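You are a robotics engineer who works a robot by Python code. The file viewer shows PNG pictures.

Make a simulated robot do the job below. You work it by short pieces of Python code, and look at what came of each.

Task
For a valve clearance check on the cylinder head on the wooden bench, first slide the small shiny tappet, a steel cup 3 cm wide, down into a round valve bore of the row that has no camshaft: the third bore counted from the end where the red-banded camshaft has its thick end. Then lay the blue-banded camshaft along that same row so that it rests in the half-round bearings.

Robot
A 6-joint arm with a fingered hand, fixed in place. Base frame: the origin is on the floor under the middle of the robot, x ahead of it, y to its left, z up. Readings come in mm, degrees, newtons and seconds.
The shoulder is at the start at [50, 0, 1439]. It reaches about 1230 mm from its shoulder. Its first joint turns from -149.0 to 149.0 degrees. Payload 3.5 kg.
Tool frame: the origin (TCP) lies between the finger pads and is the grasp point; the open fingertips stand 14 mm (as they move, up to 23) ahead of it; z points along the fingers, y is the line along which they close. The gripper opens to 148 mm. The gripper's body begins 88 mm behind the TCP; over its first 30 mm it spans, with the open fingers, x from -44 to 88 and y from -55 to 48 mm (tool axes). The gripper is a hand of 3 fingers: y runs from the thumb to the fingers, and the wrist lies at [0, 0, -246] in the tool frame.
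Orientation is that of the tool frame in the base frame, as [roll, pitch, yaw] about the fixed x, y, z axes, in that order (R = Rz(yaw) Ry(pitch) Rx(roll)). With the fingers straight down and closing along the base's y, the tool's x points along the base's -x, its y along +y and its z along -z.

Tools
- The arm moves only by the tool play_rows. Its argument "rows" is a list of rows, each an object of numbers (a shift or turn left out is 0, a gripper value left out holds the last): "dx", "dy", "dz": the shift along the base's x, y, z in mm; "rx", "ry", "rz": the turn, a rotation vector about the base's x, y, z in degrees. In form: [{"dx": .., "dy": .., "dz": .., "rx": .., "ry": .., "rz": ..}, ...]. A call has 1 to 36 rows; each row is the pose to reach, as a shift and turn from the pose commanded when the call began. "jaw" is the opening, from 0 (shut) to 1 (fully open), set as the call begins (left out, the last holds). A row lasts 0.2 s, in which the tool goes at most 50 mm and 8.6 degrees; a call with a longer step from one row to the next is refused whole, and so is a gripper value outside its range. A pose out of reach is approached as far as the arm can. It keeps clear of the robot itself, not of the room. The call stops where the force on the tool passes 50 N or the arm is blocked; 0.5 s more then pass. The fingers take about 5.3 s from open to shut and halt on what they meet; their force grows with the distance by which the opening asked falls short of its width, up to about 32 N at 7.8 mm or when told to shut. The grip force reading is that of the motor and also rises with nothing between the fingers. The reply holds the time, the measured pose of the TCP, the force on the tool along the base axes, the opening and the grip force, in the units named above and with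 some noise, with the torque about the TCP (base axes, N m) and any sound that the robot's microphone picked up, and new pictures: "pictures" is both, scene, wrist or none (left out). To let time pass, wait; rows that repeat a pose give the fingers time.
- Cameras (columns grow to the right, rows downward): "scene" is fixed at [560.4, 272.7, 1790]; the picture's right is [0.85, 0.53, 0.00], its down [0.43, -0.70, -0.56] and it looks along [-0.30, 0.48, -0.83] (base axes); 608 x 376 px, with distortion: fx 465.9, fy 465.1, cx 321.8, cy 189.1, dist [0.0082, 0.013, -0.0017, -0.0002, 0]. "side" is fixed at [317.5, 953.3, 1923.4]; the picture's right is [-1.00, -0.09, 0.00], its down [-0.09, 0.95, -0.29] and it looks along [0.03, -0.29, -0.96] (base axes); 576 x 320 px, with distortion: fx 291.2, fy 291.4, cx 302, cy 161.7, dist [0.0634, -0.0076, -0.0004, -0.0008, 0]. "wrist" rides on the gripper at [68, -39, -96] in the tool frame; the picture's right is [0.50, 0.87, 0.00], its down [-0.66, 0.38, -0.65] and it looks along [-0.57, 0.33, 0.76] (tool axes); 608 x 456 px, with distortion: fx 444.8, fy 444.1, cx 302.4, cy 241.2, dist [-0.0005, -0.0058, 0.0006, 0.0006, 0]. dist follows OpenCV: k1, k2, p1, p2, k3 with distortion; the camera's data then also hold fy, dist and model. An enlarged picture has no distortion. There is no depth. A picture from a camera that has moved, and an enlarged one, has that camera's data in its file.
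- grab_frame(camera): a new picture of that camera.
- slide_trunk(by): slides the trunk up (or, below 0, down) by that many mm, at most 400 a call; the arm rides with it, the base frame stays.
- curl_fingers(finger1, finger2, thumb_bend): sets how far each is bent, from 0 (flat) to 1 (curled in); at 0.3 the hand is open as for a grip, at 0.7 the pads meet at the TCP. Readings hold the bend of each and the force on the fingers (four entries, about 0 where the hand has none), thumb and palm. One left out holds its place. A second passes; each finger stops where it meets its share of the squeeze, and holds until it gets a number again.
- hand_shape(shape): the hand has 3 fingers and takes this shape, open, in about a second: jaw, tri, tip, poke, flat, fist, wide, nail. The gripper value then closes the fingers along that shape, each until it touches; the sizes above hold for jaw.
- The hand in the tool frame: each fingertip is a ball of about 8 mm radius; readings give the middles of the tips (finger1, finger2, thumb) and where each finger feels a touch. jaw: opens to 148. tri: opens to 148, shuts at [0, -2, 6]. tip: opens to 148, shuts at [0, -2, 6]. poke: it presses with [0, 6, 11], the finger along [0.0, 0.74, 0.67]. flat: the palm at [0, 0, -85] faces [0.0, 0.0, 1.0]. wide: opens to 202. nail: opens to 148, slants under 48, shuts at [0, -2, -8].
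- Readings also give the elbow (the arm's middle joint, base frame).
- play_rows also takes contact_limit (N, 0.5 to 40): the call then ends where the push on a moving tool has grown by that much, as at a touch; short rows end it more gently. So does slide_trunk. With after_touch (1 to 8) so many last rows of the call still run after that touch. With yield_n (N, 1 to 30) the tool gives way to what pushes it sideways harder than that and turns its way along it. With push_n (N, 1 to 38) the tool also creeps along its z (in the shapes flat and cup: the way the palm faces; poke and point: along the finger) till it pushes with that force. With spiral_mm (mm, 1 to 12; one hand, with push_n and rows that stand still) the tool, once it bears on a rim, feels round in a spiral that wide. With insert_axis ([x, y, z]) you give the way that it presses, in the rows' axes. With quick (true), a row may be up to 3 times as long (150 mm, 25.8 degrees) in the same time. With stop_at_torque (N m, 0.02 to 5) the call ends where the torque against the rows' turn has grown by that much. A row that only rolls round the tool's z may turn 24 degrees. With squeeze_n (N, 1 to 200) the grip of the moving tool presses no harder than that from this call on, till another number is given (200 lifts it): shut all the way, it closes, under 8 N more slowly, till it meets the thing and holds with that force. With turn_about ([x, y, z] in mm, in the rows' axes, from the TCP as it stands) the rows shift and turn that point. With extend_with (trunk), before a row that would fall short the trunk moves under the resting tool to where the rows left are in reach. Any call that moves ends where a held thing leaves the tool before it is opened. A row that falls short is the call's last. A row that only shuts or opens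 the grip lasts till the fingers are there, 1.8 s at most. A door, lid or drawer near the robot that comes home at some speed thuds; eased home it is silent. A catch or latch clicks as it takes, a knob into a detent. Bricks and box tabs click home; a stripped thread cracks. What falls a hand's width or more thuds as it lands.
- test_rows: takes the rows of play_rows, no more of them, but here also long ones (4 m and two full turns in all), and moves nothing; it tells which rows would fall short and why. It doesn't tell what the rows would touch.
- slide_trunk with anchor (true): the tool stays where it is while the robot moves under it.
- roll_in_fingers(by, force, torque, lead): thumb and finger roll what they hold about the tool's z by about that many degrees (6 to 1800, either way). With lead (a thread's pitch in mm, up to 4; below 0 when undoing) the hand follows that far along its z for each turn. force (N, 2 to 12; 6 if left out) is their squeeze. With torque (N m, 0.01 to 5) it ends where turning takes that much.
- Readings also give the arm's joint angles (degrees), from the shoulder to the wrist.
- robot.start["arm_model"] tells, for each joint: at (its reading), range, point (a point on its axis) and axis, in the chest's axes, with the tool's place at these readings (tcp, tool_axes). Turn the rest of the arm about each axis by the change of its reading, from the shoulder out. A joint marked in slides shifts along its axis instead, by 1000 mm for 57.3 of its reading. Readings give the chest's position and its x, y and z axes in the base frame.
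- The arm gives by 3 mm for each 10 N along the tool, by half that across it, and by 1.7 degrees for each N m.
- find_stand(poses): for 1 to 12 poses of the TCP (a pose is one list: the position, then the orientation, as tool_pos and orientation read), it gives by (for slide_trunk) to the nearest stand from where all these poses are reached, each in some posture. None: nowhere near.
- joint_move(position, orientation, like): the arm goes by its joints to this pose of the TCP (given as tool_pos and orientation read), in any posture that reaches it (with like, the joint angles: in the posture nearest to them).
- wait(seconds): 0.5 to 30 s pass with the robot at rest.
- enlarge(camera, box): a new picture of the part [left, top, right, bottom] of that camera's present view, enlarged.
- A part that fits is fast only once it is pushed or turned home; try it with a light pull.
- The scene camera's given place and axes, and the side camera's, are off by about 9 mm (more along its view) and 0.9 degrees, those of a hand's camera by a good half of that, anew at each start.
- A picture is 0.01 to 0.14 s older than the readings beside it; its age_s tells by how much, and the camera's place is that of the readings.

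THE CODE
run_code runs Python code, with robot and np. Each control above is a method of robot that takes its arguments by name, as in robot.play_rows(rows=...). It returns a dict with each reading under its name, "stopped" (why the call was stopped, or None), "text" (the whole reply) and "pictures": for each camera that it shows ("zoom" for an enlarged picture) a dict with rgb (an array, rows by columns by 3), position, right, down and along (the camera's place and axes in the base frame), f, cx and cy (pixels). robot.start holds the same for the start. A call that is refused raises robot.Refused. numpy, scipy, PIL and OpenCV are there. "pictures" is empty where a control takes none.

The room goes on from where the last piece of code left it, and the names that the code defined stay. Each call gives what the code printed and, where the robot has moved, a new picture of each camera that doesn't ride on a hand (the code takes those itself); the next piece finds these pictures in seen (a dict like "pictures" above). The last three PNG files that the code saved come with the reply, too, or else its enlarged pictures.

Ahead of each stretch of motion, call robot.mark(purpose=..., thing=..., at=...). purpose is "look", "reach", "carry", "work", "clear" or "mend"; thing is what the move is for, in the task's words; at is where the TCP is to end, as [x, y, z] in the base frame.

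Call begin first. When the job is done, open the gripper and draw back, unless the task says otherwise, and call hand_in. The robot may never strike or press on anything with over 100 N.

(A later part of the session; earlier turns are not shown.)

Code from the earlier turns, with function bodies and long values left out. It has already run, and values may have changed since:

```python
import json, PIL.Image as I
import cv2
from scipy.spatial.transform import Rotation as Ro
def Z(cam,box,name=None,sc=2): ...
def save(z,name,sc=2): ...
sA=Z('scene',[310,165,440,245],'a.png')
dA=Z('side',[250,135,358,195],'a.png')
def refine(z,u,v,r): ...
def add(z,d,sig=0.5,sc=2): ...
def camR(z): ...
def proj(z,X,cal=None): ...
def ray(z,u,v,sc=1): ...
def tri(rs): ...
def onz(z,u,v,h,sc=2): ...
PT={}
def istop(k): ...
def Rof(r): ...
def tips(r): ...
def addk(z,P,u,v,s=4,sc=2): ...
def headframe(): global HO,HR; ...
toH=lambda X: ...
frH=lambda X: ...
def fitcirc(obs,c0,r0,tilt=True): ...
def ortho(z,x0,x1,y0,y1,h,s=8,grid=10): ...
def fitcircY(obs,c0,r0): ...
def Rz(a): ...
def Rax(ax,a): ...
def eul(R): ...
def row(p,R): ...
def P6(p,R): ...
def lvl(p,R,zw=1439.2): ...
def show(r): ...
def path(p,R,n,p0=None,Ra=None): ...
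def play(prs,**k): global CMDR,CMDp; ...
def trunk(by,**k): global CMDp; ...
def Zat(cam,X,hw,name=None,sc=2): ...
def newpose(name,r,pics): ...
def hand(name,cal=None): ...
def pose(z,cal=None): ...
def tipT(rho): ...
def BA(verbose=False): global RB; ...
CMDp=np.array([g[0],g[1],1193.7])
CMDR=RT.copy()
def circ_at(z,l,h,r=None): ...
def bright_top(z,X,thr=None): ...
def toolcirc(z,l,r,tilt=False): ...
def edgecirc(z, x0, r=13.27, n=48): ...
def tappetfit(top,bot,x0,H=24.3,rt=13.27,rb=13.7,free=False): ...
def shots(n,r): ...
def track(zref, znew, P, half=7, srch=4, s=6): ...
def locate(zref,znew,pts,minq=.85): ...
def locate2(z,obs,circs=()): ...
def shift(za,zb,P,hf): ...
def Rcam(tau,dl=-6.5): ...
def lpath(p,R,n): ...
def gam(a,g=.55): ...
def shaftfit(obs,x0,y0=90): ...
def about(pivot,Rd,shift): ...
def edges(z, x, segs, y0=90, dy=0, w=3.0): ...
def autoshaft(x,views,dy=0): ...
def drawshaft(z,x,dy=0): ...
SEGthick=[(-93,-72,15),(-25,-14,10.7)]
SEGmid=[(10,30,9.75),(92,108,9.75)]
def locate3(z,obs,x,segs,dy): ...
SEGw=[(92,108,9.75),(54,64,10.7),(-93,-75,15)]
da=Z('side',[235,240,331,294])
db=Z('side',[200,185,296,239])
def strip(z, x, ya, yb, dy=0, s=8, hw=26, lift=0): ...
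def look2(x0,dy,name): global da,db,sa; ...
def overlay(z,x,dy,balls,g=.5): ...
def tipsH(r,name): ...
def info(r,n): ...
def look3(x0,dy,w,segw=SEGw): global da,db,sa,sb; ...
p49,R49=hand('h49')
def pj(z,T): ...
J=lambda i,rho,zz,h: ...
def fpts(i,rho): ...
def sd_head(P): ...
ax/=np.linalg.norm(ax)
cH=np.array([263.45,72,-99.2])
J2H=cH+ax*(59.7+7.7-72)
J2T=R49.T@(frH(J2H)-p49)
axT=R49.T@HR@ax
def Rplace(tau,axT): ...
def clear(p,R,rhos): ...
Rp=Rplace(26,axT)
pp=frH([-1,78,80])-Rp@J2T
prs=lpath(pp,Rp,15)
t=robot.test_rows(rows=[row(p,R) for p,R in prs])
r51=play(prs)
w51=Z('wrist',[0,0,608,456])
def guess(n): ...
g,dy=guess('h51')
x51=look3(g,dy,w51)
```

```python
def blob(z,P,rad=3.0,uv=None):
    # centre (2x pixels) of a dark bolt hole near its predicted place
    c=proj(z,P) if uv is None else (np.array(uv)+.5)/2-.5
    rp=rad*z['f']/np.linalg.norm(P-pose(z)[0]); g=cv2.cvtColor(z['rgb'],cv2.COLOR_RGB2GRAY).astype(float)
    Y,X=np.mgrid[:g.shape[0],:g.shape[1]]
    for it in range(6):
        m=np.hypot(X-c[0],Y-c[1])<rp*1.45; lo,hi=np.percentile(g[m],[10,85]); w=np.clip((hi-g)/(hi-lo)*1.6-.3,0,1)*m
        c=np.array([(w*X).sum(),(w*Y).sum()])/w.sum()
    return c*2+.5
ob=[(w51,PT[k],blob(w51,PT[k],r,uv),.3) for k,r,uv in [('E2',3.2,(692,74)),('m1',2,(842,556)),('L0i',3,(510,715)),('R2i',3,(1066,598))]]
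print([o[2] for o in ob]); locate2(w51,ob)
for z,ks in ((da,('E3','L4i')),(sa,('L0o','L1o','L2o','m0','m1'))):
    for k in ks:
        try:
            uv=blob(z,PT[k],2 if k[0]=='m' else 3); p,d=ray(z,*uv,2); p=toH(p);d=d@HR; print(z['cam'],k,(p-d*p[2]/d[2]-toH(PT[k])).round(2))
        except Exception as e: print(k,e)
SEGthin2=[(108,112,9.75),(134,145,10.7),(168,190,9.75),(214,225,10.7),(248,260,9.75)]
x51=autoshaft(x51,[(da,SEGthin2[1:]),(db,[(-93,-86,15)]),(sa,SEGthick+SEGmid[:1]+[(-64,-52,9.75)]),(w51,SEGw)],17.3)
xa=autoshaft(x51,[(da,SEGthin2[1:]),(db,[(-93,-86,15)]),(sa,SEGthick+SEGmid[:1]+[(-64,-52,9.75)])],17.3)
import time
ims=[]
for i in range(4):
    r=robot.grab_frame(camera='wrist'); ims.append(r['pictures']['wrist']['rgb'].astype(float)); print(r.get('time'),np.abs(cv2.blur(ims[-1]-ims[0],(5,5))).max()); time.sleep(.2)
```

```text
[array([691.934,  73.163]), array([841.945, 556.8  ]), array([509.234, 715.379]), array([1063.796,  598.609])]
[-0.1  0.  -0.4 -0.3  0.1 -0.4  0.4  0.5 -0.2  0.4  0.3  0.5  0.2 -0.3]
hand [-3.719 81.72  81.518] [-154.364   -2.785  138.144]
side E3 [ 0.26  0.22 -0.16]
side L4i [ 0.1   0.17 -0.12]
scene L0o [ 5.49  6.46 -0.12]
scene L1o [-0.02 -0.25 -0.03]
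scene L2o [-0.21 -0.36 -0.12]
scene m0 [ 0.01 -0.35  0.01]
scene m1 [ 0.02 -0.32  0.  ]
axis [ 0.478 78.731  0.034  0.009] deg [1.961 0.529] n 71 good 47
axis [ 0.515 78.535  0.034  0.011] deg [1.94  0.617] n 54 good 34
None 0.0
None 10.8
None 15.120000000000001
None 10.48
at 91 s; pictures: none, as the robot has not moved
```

```python
HL=[('E2',3.2),('m1',2),('m0',2),('m2',2),('L0i',3),('L1i',3),('L2i',3),('R2i',3),('R1i',3),('R0i',3),('E1',3.2)]
def look4(r,n,x0,dy,keys=None):
    global da,db,sa
    w=Z('wrist',[0,0,608,456]); newpose(n,r,[w])
    print('F',np.array(r['force'])@HR,'T',np.array(r['ft_torque'])@HR)
    P=lambda y:frH([x0[0]+x0[2]*(y+dy-90),y+dy,x0[1]+x0[3]*(y+dy-90)])
    da=Zat('side',P(190),48); db=Zat('side',P(-60),48); sa=Zat('scene',P(-10),75)
    x=autoshaft(np.array(x0,float),[(da,SEGthin2[1:]),(db,[(-93,-86,15)]),(sa,SEGthick+SEGmid[:1]+[(-64,-52,9.75)]),(w,SEGw)],dy)
    print([(y,float(round(x[0]+x[2]*(y+dy-90),1)),float(round(x[1]+x[3]*(y+dy-90),1))) for y in (-85,-20,60,139,219)])
    draw4(x,dy,w);return x,w
def draw4(x,dy,w):
    I.fromarray(np.vstack([strip(da,x,115,275,dy),strip(db,x,-115,45,dy)])).save('a.png')
    I.fromarray(np.vstack([strip(sa,x,-110,100,dy,s=6,hw=32),strip(w,x,-70,140,dy,s=6,hw=32)])).save('b.png')
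    I.fromarray(gam(cv2.resize(w['rgb'],None,fx=2,fy=2,interpolation=cv2.INTER_CUBIC),.7)).save('c.png')
r52=trunk(-56)
x52,w52=look4(r52,'h52',x51+[0,-56,0,0],17.3)
```

```text
time: 92.5
tool_pos: [252.9, 750.6, 1058.0]
orientation: [-154.2, -2.8, 138.2]
force: [-0.1, -0.3, -10.8]
ft_torque: [-0.08, -0.01, 0.01]
grip_width: 28.3
grasp_force: 18.0
shape: fingers
bend: [0.55, 0.56, 0.68]
finger forces: [9.3, 11.3, 0.0, 0.1, 15.9, 0.0]
fingertips: [[29.4, 21.9, 5.2], [-27.9, 20.1, 5.4], [-0.3, -10.2, 6.5]]
touch: [[31.0, 17.7, 3.8], [-27.1, 15.2, 4.2], [-0.1, -5.0, 4.6]]
joint angles: [-71.0, 0.0, 12.3, 12.3, 13.1, -112.5, 24.8]
elbow: [298.8, 729.0, 1281.3]
trunk travel left (down, up): [-794.0, 176.0]
chest position: [0.8, 1.8, 1279.3]
chest axes: [[1.0, 0.0, -0.0003], [0.0, 1.0, -0.0012], [0.0003, 0.0012, 1.0]]
TCP head [-4.888 82.    22.675] 
tips head
 [[ 10.855 112.99    9.915]
 [ 12.356  55.723   7.718]
 [-16.869  81.098  21.249]]
h52 [ 254.054  751.134 1058.909] [252.9, 750.6, 1058.0] [-154.219   -2.781  138.08 ] [-154.2, -2.8, 138.2]
F [ -0.283  -0.141 -10.8  ] T [-0.064  0.049  0.01 ]
axis [-0.013 20.501  0.032  0.001] deg [1.85  0.036] n 70 good 41
[(-85, -5.1, 20.4), (-20, -3.0, 20.4), (60, -0.4, 20.5), (139, 2.1, 20.5), (219, 4.7, 20.6)]
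at 93 s; pictures: scene, side, a.png, b.png, c.png
```

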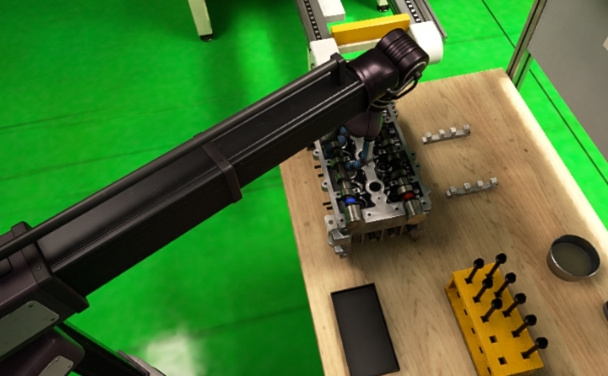

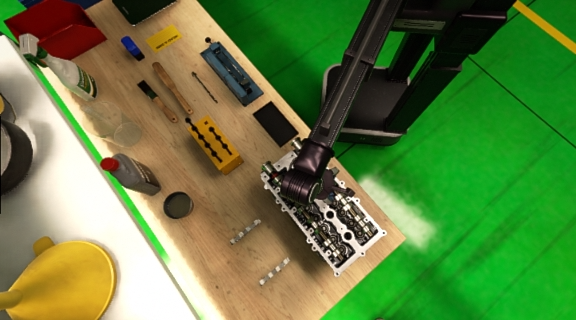

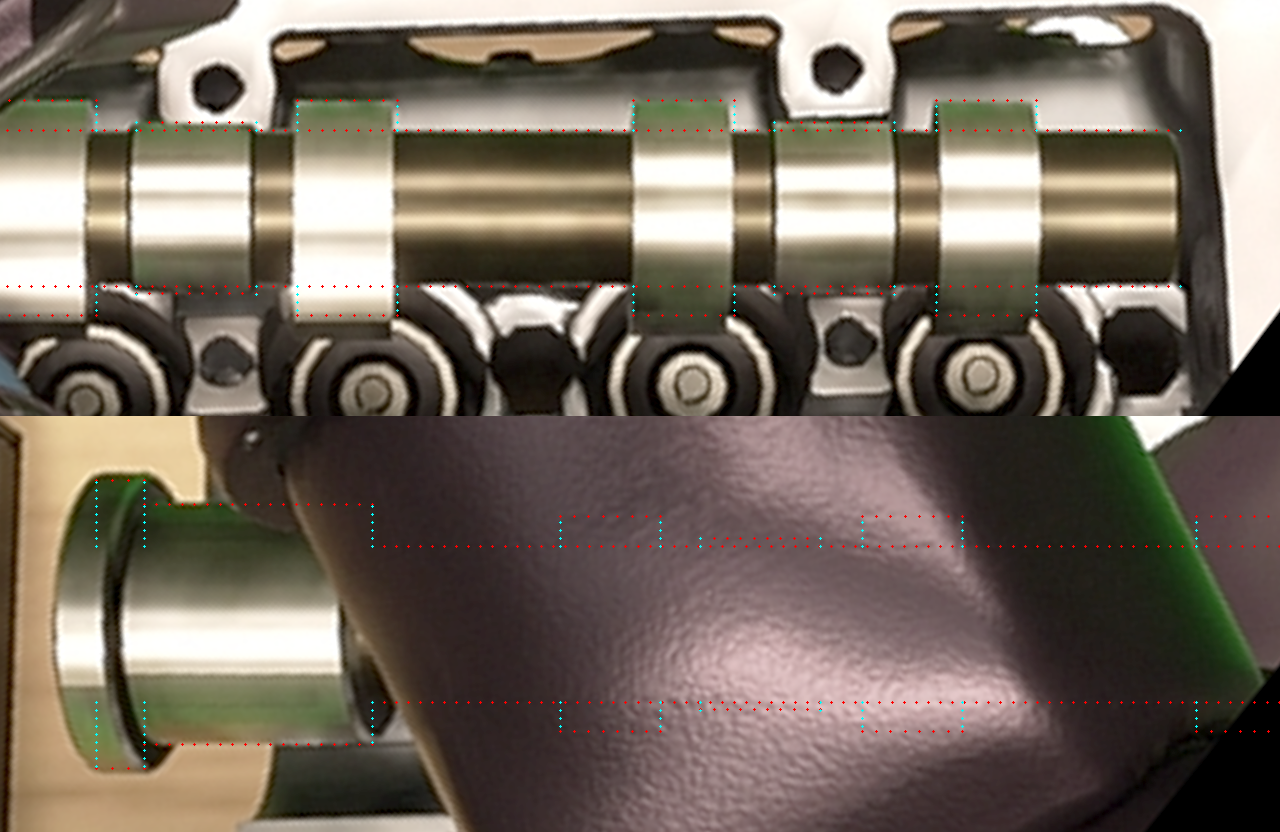

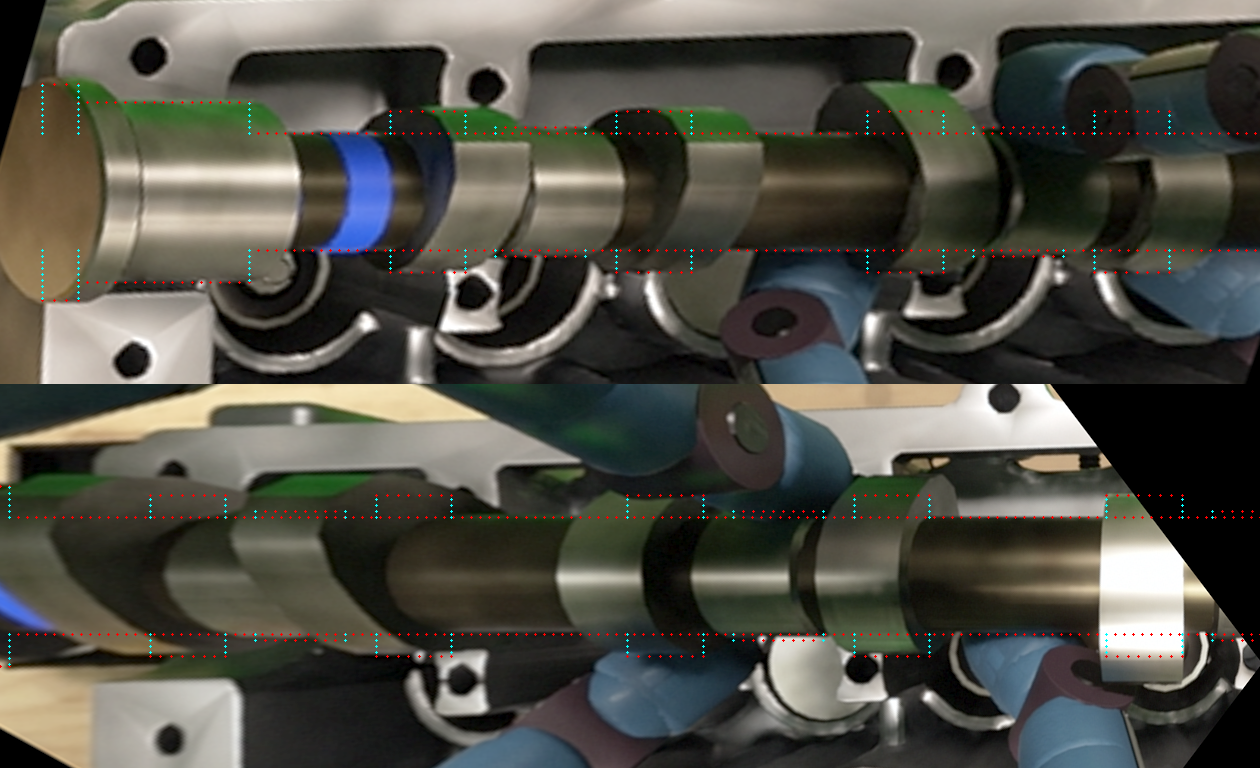

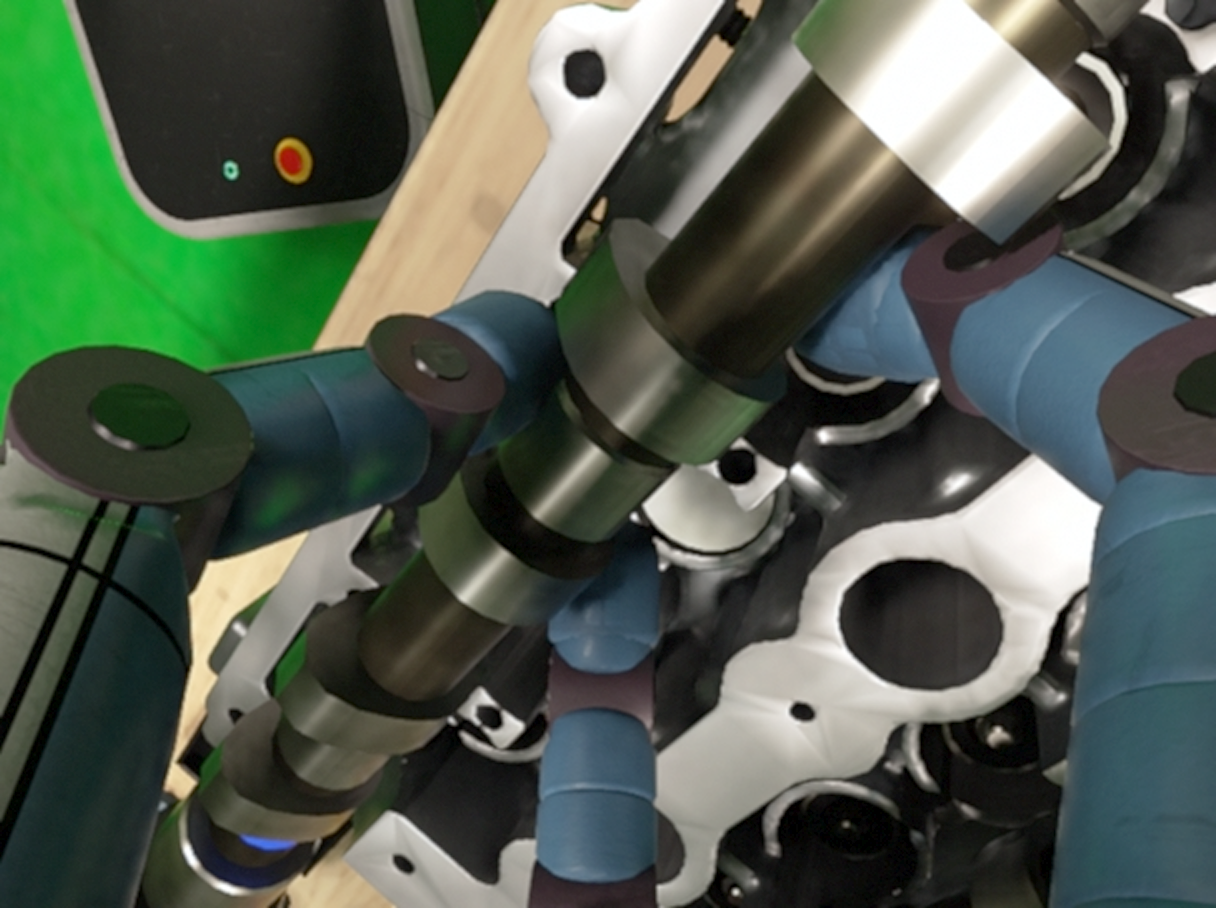

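```python
def locw(w,keys):
    ob=[(w,PT[k],blob(w,PT[k],2 if k[0]=='m' else 3.1),.3) for k in keys]; locate2(w,ob)
def refit(x,w,dy):
    x=autoshaft(np.array(x,float),[(da,SEGthin2[1:]),(db,[(-93,-86,15)]),(sa,SEGthick+SEGmid[:1]+[(-64,-52,9.75)]),(w,SEGw+[(12,26,9.75)])],dy)
    print([(y,float(round(x[0]+x[2]*(y+dy-90),1)),float(round(x[1]+x[3]*(y+dy-90),1))) for y in (-85,-20,60,139,219)]);return x
locw(w52,['E2','m1','L0i','L1i','L2i']); x52=refit(x52,w52,17.1)
a=HR@np.array([x52[2],1,x52[3]]);a/=np.linalg.norm(a);v=np.cross(a,HR[:,1]);print(np.degrees(v)@HR)
piv=frH([x52[0]+x52[2]*(76.8-90),76.8,x52[1]])
p,R=about(piv,Ro.from_rotvec(v).as_matrix(),HR@np.array([-0.5-toH(piv)[0],1.2,0]))
prs=lpath(p,R,4); t=robot.test_rows(rows=[row(p,R) for p,R in prs]); print(t['text'])
if 'every row' in t['text'] and np.degrees(np.linalg.norm(v))<2.5:
    r53=play(prs)
    x53,w53=look4(r53,'h53',[-0.5,20.5,0,0],18)
    locw(w53,['E2','m1','L0i','L1i','L2i']); x53=refit(x53,w53,18); draw4(x53,18,w53)
```

```text
[ -0.5  -0.5  -0.4   0.2  -0.2   0.2  11.4 -10.4   0.2   9.9   0.5  -0.1   0.6   0.6   0.7   0. ]
hand [-3.85  81.121 24.094] [-154.21   -2.88  138.14]
axis [ 0.003 21.022  0.033 -0.   ] deg [ 1.897 -0.009] n 77 good 46
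[(-85, -5.2, 21.0), (-20, -3.1, 21.0), (60, -0.4, 21.0), (139, 2.2, 21.0), (219, 4.8, 21.0)]
[0.009 0.    1.896]
every row is in reach
fingertips at the last pose, as now bent (base frame): [[241.0, 783.0, 1047.0], [283.0, 745.0, 1044.0], [245.0, 742.0, 1058.0]]
time: 93.8
tool_pos: [252.6, 750.7, 1059.6]
orientation: [-154.6, -2.8, 140.0]
force: [0.5, 1.4, -9.4]
ft_torque: [-0.08, -0.03, 0.01]
grip_width: 28.3
grasp_force: 17.9
shape: fingers
bend: [0.55, 0.56, 0.68]
finger forces: [9.2, 11.2, 0.0, 0.0, 16.0, 0.1]
fingertips: [[29.4, 21.9, 5.2], [-27.9, 20.1, 5.4], [-0.3, -10.2, 6.5]]
touch: [[30.6, 17.5, 2.6], [-27.4, 14.9, 4.6], [0.2, -5.5, 3.8]]
joint angles: [-71.3, 0.0, 12.3, 12.3, 12.4, -112.5, 23.1]
elbow: [297.0, 731.7, 1281.9]
joints allow a turn about the tool's z of: [150.0, -190.0]
trunk travel left (down, up): [-794.0, 176.0]
chest position: [1.1, 1.1, 1282.0]
chest axes: [[1.0, 0.0, -0.0002], [0.0, 1.0, -0.001], [0.0002, 0.001, 1.0]]
TCP head [-5.03  82.283 24.275] 
tips head
 [[  9.832 113.754  11.637]
 [ 13.126  56.563   9.428]
 [-16.966  81.01   22.765]]
h53 [ 253.838  751.734 1059.277] [252.6, 750.7, 1059.6] [-154.564   -2.868  139.957] [-154.6, -2.8, 140.0]
F [ 1.343  0.637 -9.4  ] T [-0.078  0.035  0.01 ]
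axis [-0.377 23.344  0.006  0.01 ] deg [0.368 0.55 ] n 71 good 39
[(-85, -1.4, 21.8), (-20, -1.0, 22.5), (60, -0.5, 23.2), (139, 0.1, 24.0), (219, 0.6, 24.8)]
[ 0.1 -0.8 -0.1  0.2 -0.   0.4 19.5 -2.2 -1.2 11.7 -0.   0.1  0.8  0.7  0.3 -0. ]
hand [-4.185 82.347 25.36 ] [-154.617   -2.904  139.975]
axis [-0.55  22.165  0.004  0.002] deg [0.231 0.097] n 77 good 44
[(-85, -1.2, 21.9), (-20, -0.9, 22.0), (60, -0.6, 22.1), (139, -0.3, 22.3), (219, 0.0, 22.4)]
at 94 s; pictures: scene, side, a.png, b.png, c.png
```

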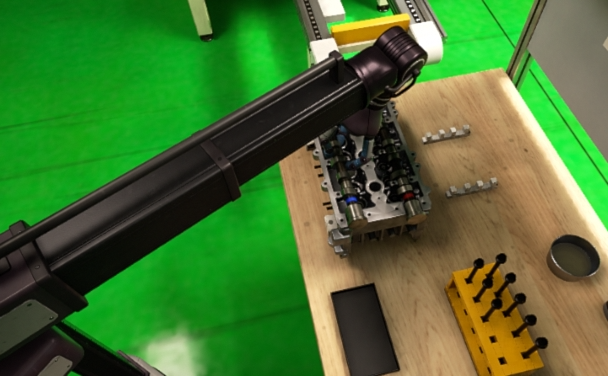

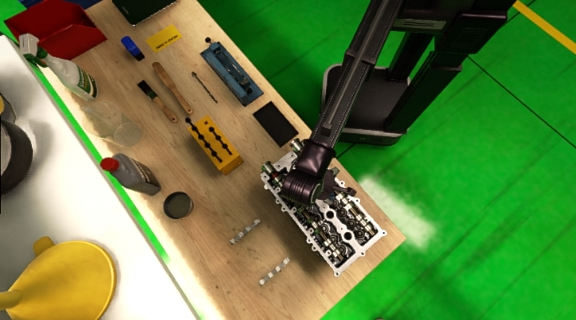

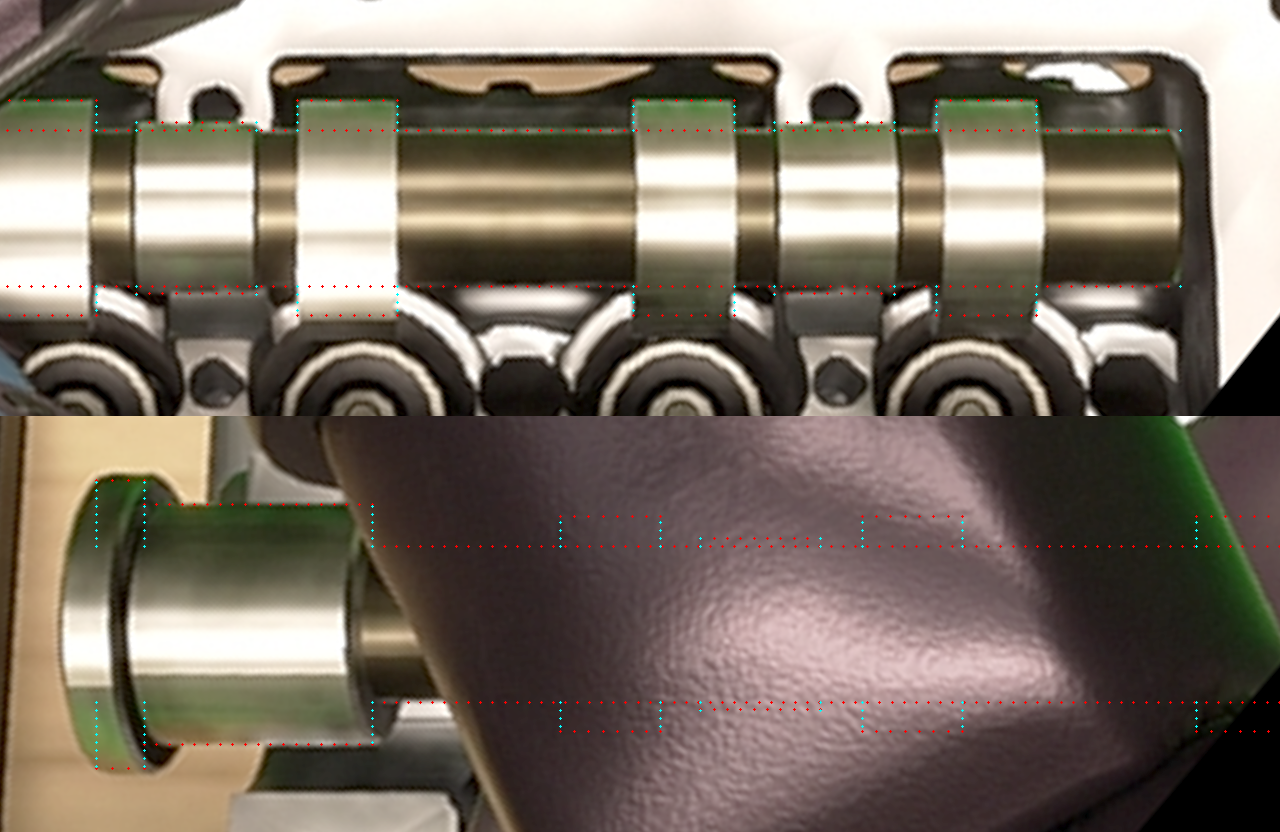

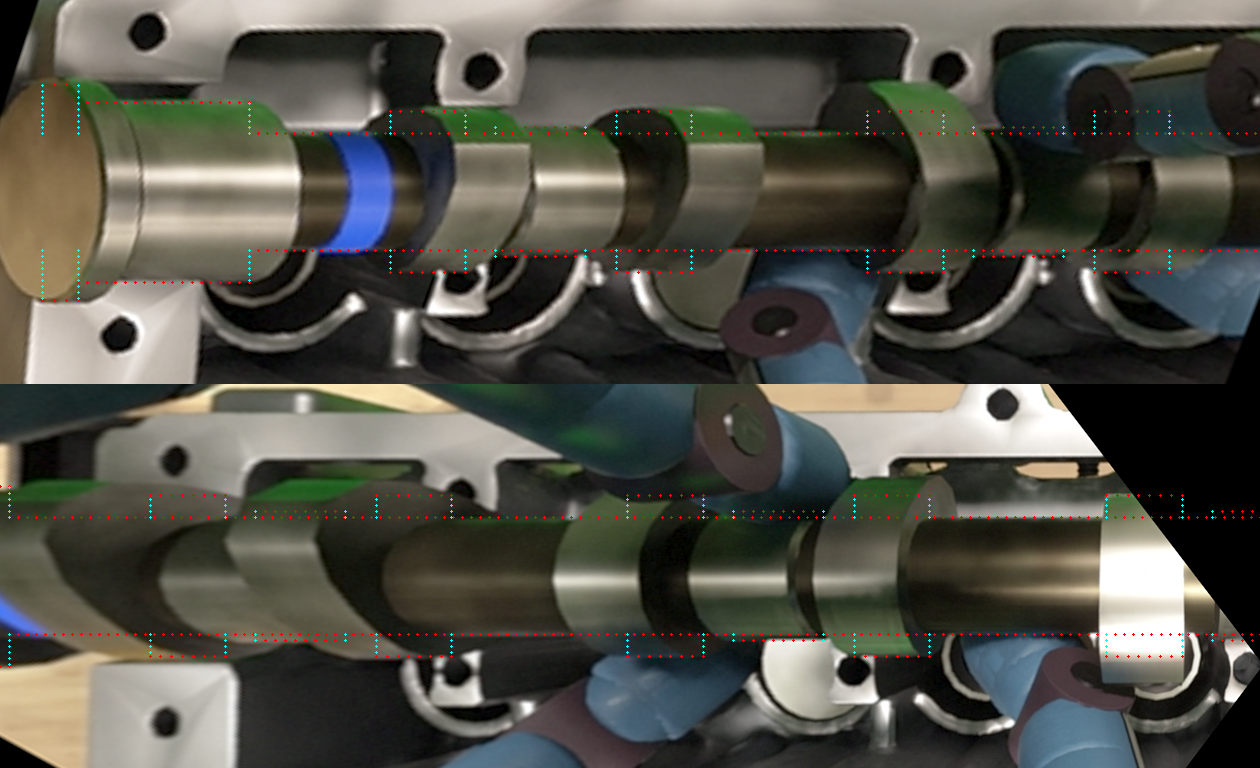

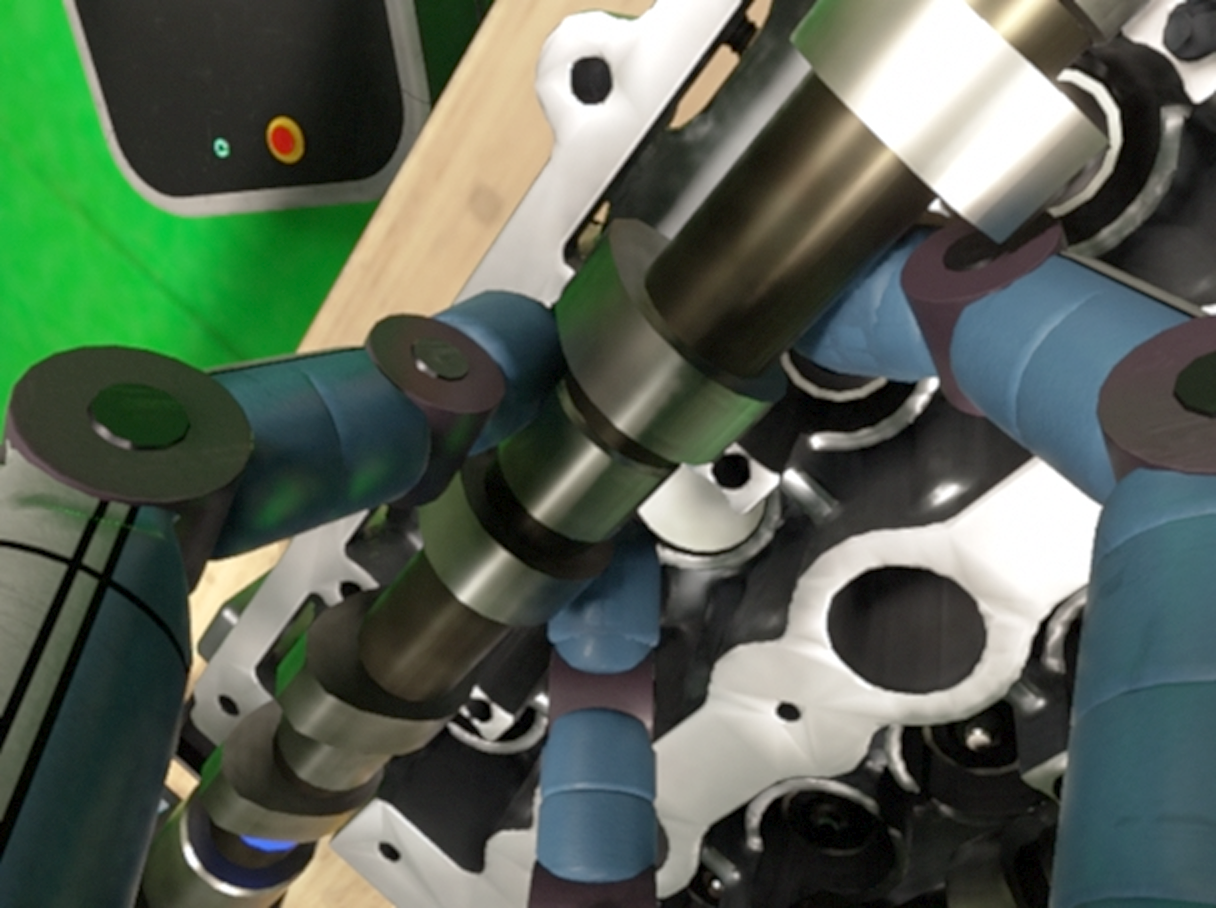

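```python
r54=trunk(-21,contact_limit=7)
dz=toH(r54['tool_pos'])[2]-24.0
x54,w54=look4(r54,'h54',x53+[0,dz,0,0],18.2)
locw(w54,['E2','m1','L0i']); x54=refit(x54,w54,18.2); draw4(x54,18.2,w54); bl=info(r54,'h54')
```

```text
time: 95.6
tool_pos: [252.6, 752.0, 1046.9]
orientation: [-154.3, -2.8, 139.9]
force: [0.3, 0.9, -10.0]
ft_torque: [-0.02, -0.02, -0.13]
grip_width: 29.1
grasp_force: 16.1
shape: fingers
bend: [0.54, 0.56, 0.68]
finger forces: [8.4, 9.4, 0.0, 0.1, 13.4, 0.0]
fingertips: [[29.0, 21.3, 7.7], [-27.3, 19.6, 5.8], [0.6, -11.1, 5.7]]
touch: [[31.3, 16.0, 4.3], [-26.9, 14.0, 3.6], [-1.0, -6.1, 5.9]]
joint angles: [-71.3, 0.0, 12.3, 12.3, 12.4, -112.8, 23.2]
elbow: [294.8, 732.6, 1268.0]
trunk travel left (down, up): [-780.0, 190.0]
chest position: [0.7, 0.8, 1267.7]
chest axes: [[1.0, 0.0, -0.0004], [0.0, 1.0, -0.0014], [0.0004, 0.0014, 1.0]]
stopped: the force on the tool changed by as much as was asked; the commanded pose is now the measured one
TCP head [-4.111 83.203 11.575] 
tips head
 [[  9.138 114.206  -3.164]
 [ 13.256  58.     -3.468]
 [-16.591  82.748  11.282]]
h54 [ 253.531  751.614 1047.527] [252.6, 752.0, 1046.9] [-154.317   -2.846  139.89 ] [-154.3, -2.8, 139.9]
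F [  0.848   0.424 -10.   ] T [-0.028 -0.    -0.13 ]
axis [-0.06   7.295 -0.004 -0.029] deg [-0.256 -1.678] n 69 good 42
[(-85, 0.6, 11.9), (-20, 0.3, 10.0), (60, -0.0, 7.6), (139, -0.4, 5.3), (219, -0.7, 3.0)]
[-0.   0.   0.   0.   0.1 -0.   0.4  0.2 -0.   0.1  0.1  0.1]
hand [-3.31  82.566 11.838] [-154.309   -2.836  139.909]
axis [-0.355  6.717 -0.005 -0.041] deg [-0.272 -2.324] n 76 good 44
[(-85, 0.4, 13.1), (-20, 0.1, 10.4), (60, -0.3, 7.2), (139, -0.7, 4.0), (219, -1.1, 0.7)]
[[  9.936 113.581  -2.88 ]
 [ 14.061  57.375  -3.219]
 [-15.791  82.11   11.544]] F [  0.848   0.424 -10.   ] T [-0.028 -0.    -0.13 ]
at 96 s; pictures: scene, side, a.png, b.png, c.png
```

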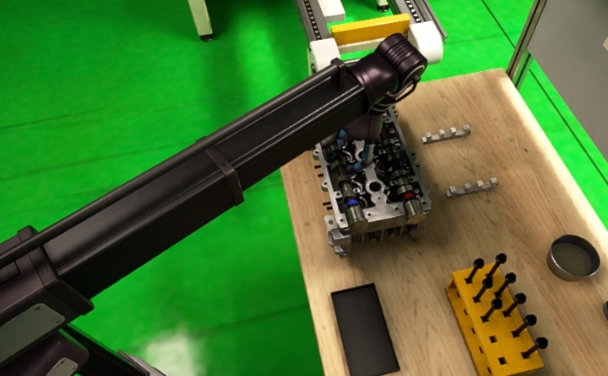

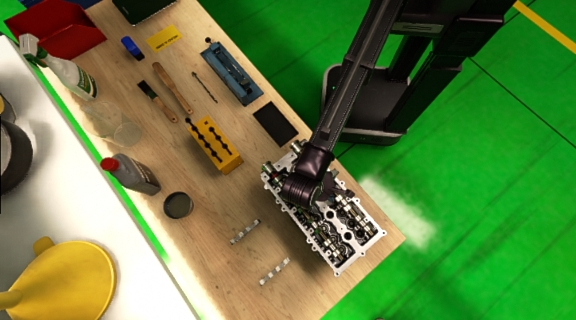

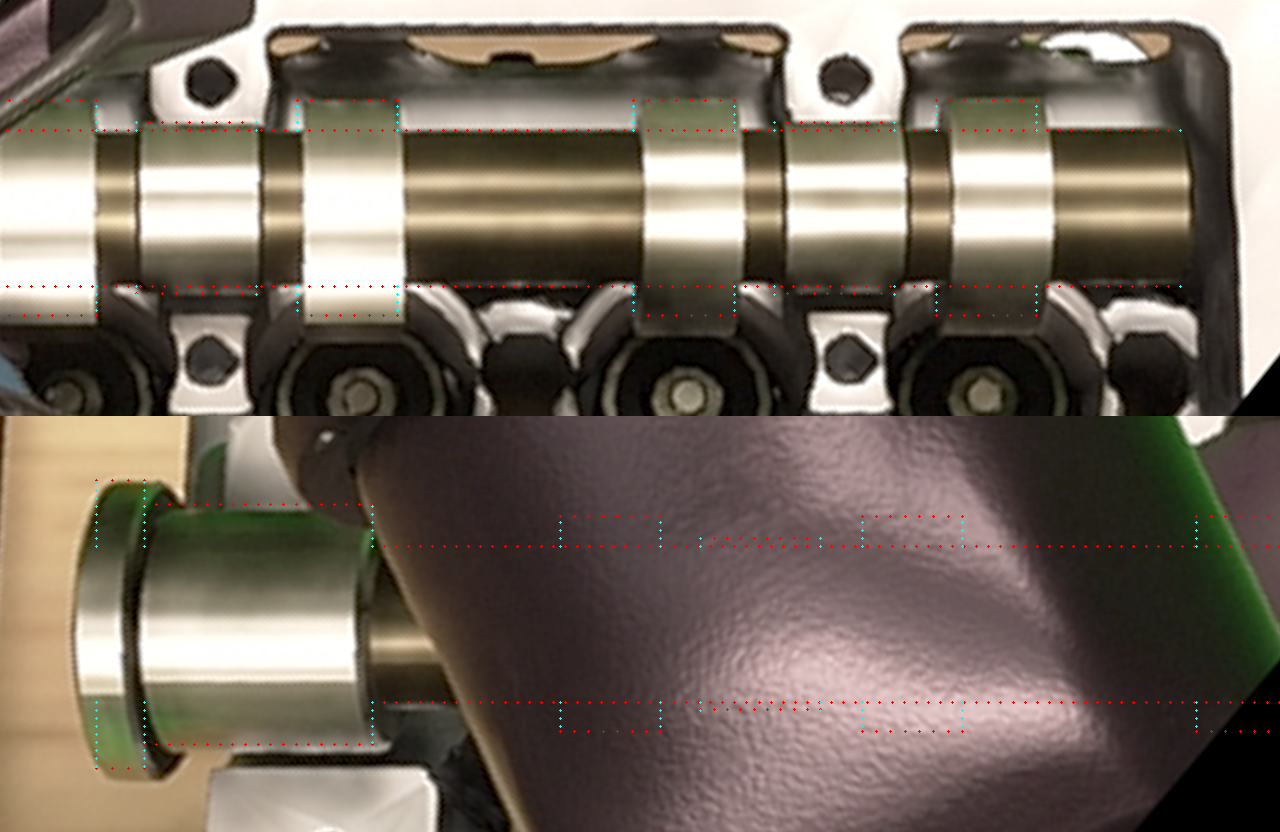

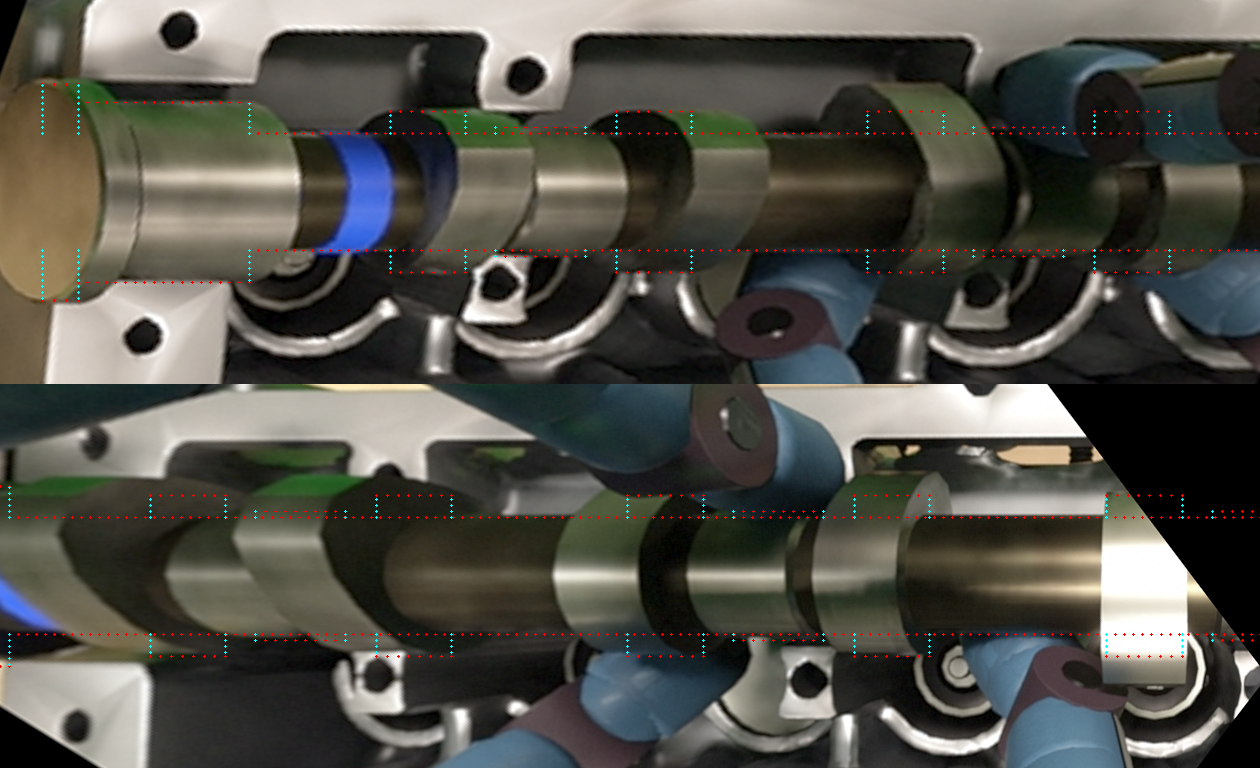

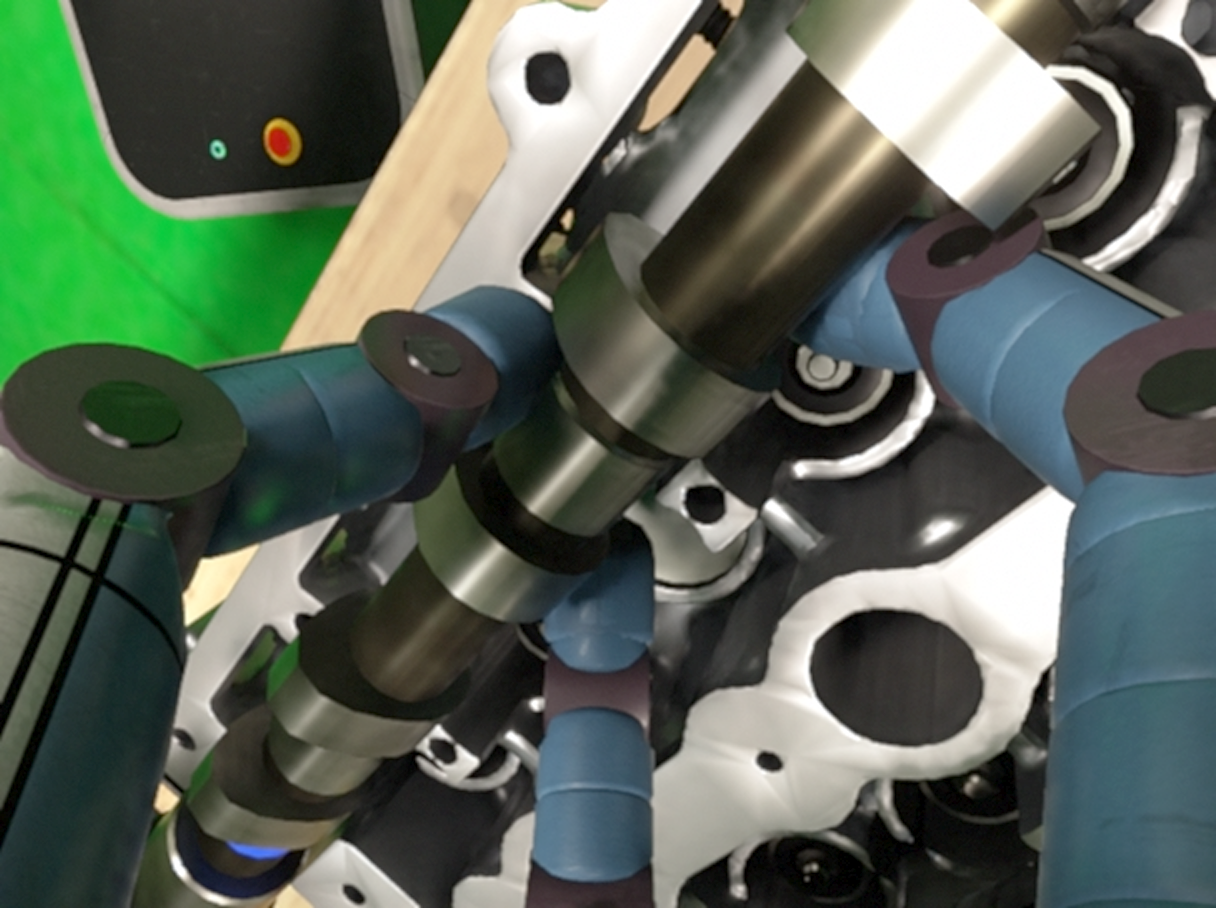

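```python
sn=Zat('scene',frH([0,-60,0]),32)
I.fromarray(np.hstack([gam(ortho(sA,-45,45,-105,-25,0,7),.7),gam(ortho(dA,-45,45,-105,-25,0,7),.7)])).save('a.png')
I.fromarray(gam(cv2.resize(sn['rgb'],None,fx=2,fy=2,interpolation=cv2.INTER_CUBIC),.7)).save('b.png')
I.fromarray(gam(cv2.resize(sA['rgb'],None,fx=2,fy=2,interpolation=cv2.INTER_CUBIC),.7)).save('c.png')
print(toH(CMDp))
```

```text
[-2.576 83.754 11.575]
at 96 s; pictures: a.png, b.png, c.png
```

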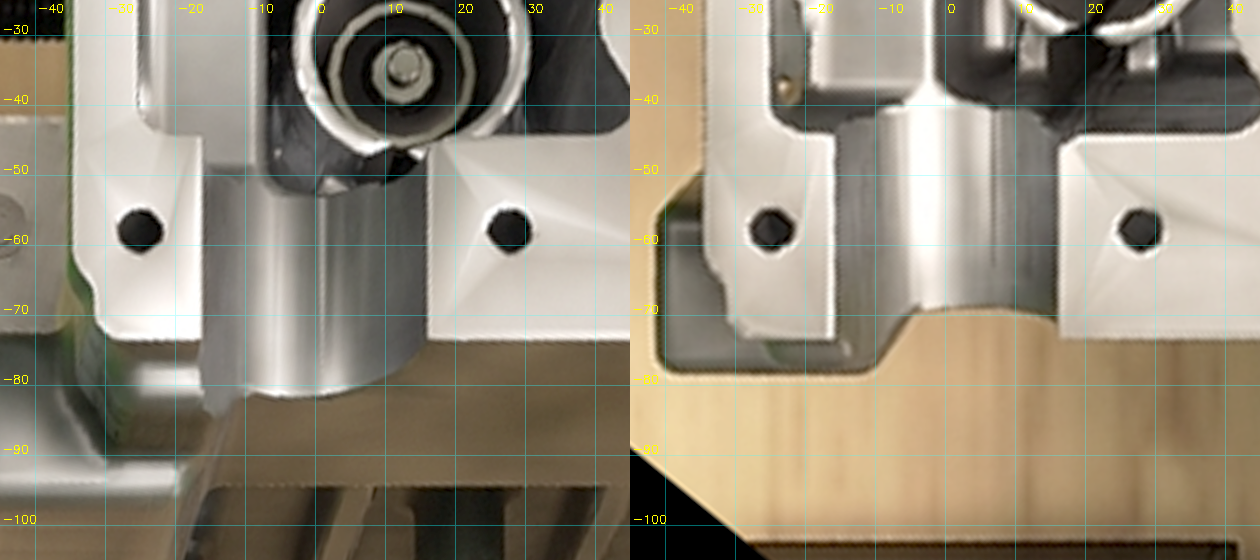

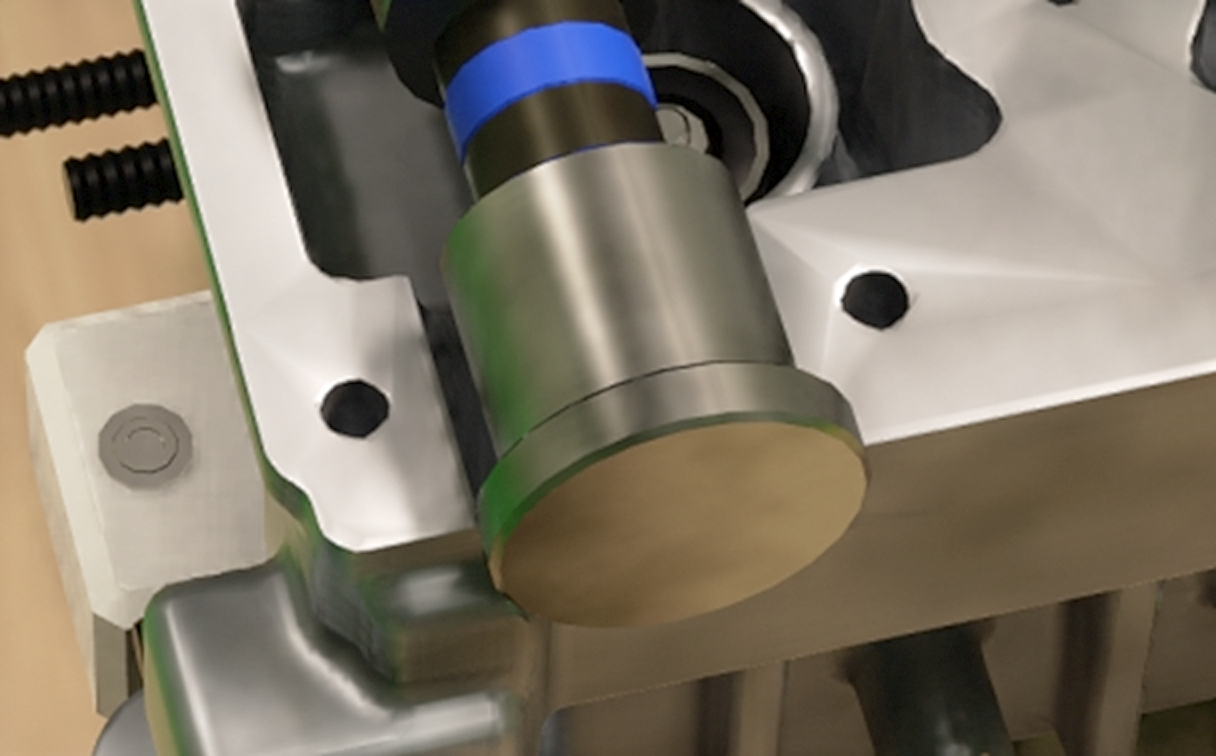

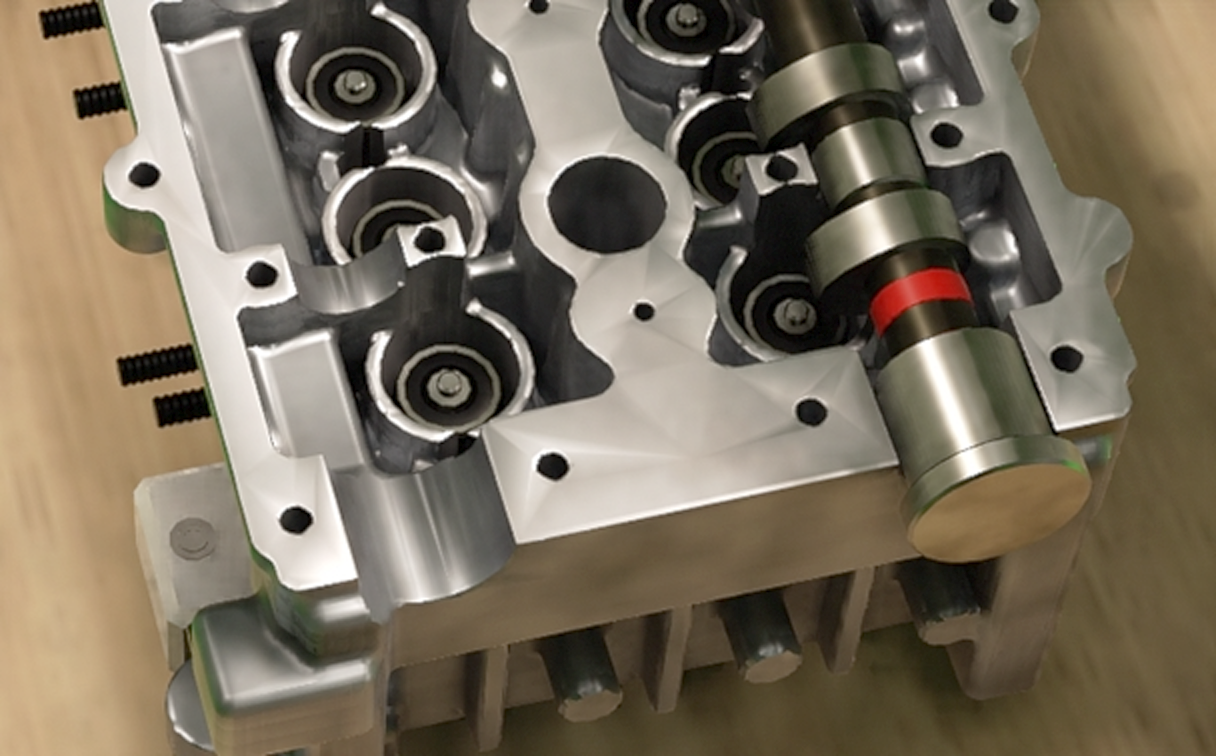

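```python
CMDp,CMDR=hand('h54')
piv=frH([-0.3,78.2,7.2])
p,R=about(piv,Rax(HR[:,0],2.1),HR@np.array([0,-2.7,0]))
prs=lpath(p,R,4); t=robot.test_rows(rows=[row(p,R) for p,R in prs]); print(t['text'],toH(prs[-1][0]))
if 'every row' in t['text']:
    r55=play(prs)
    x55,w55=look4(r55,'h55',[-0.4,7.5,0,0],16.2)
    locw(w55,['E2','m1','L2i']); x55=refit(x55,w55,16.2); draw4(x55,16.2,w55); bl=info(r55,'h55')
```

```text
every row is in reach
fingertips at the last pose, as now bent (base frame): [[241.0, 780.0, 1032.0], [284.0, 742.0, 1030.0], [247.0, 739.0, 1045.0]] [-3.31  79.693 12.052]
time: 96.8
tool_pos: [254.7, 747.1, 1046.4]
orientation: [-154.5, -4.9, 140.1]
force: [-0.5, -0.3, -9.6]
ft_torque: [-0.04, 0.0, -0.01]
grip_width: 27.9
grasp_force: 16.1
shape: fingers
bend: [0.55, 0.56, 0.68]
finger forces: [8.7, 9.5, 0.0, 0.0, 14.1, 0.0]
fingertips: [[29.5, 19.5, 7.4], [-27.9, 18.0, 6.3], [-0.3, -11.9, 6.3]]
touch: [[30.3, 15.1, 4.0], [-26.7, 13.2, 4.6], [-0.7, -6.6, 6.0]]
joint angles: [-70.6, 0.0, 12.2, 12.2, 13.9, -112.1, 22.1]
elbow: [304.5, 721.3, 1267.6]
joints allow a turn about the tool's z of: [150.0, -190.0]
trunk travel left (down, up): [-780.0, 190.0]
chest position: [0.6, 0.3, 1267.7]
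chest axes: [[1.0, 0.0, -0.0002], [0.0, 1.0, -0.001], [0.0002, 0.001, 1.0]]
TCP head [-6.09  78.253 11.075] 
tips head
 [[  5.535 110.094  -1.424]
 [  9.764  52.913  -4.695]
 [-19.467  76.805  10.488]]
h55 [ 255.547  748.341 1046.813] [254.7, 747.1, 1046.4] [-154.529   -4.909  140.076] [-154.5, -4.9, 140.1]
F [-0.566  0.141 -9.6  ] T [-0.028  0.028 -0.01 ]
axis [-1.367  2.829 -0.001 -0.03 ] deg [-0.081 -1.7  ] n 69 good 26
[(-85, -1.1, 7.5), (-20, -1.2, 5.6), (60, -1.3, 3.2), (139, -1.5, 0.9), (219, -1.6, -1.5)]
[ 0.5 -0.5  0.6 -0.6 -5.7  9.8  0.4  0.6  0.9  0.   0.1 -0.4]
hand [-4.304 78.605 12.636] [-154.507   -4.917  140.051]
axis [-1.671  0.949 -0.003 -0.041] deg [-0.197 -2.365] n 76 good 31
[(-85, -1.1, 7.5), (-20, -1.3, 4.8), (60, -1.6, 1.5), (139, -1.9, -1.7), (219, -2.2, -5.0)]
[[  7.35  110.44    0.148]
 [ 11.53   53.257  -3.139]
 [-17.682  77.169  12.048]] F [-0.566  0.141 -9.6  ] T [-0.028  0.028 -0.01 ]
at 97 s; pictures: scene, side, a.png, b.png, c.png
```

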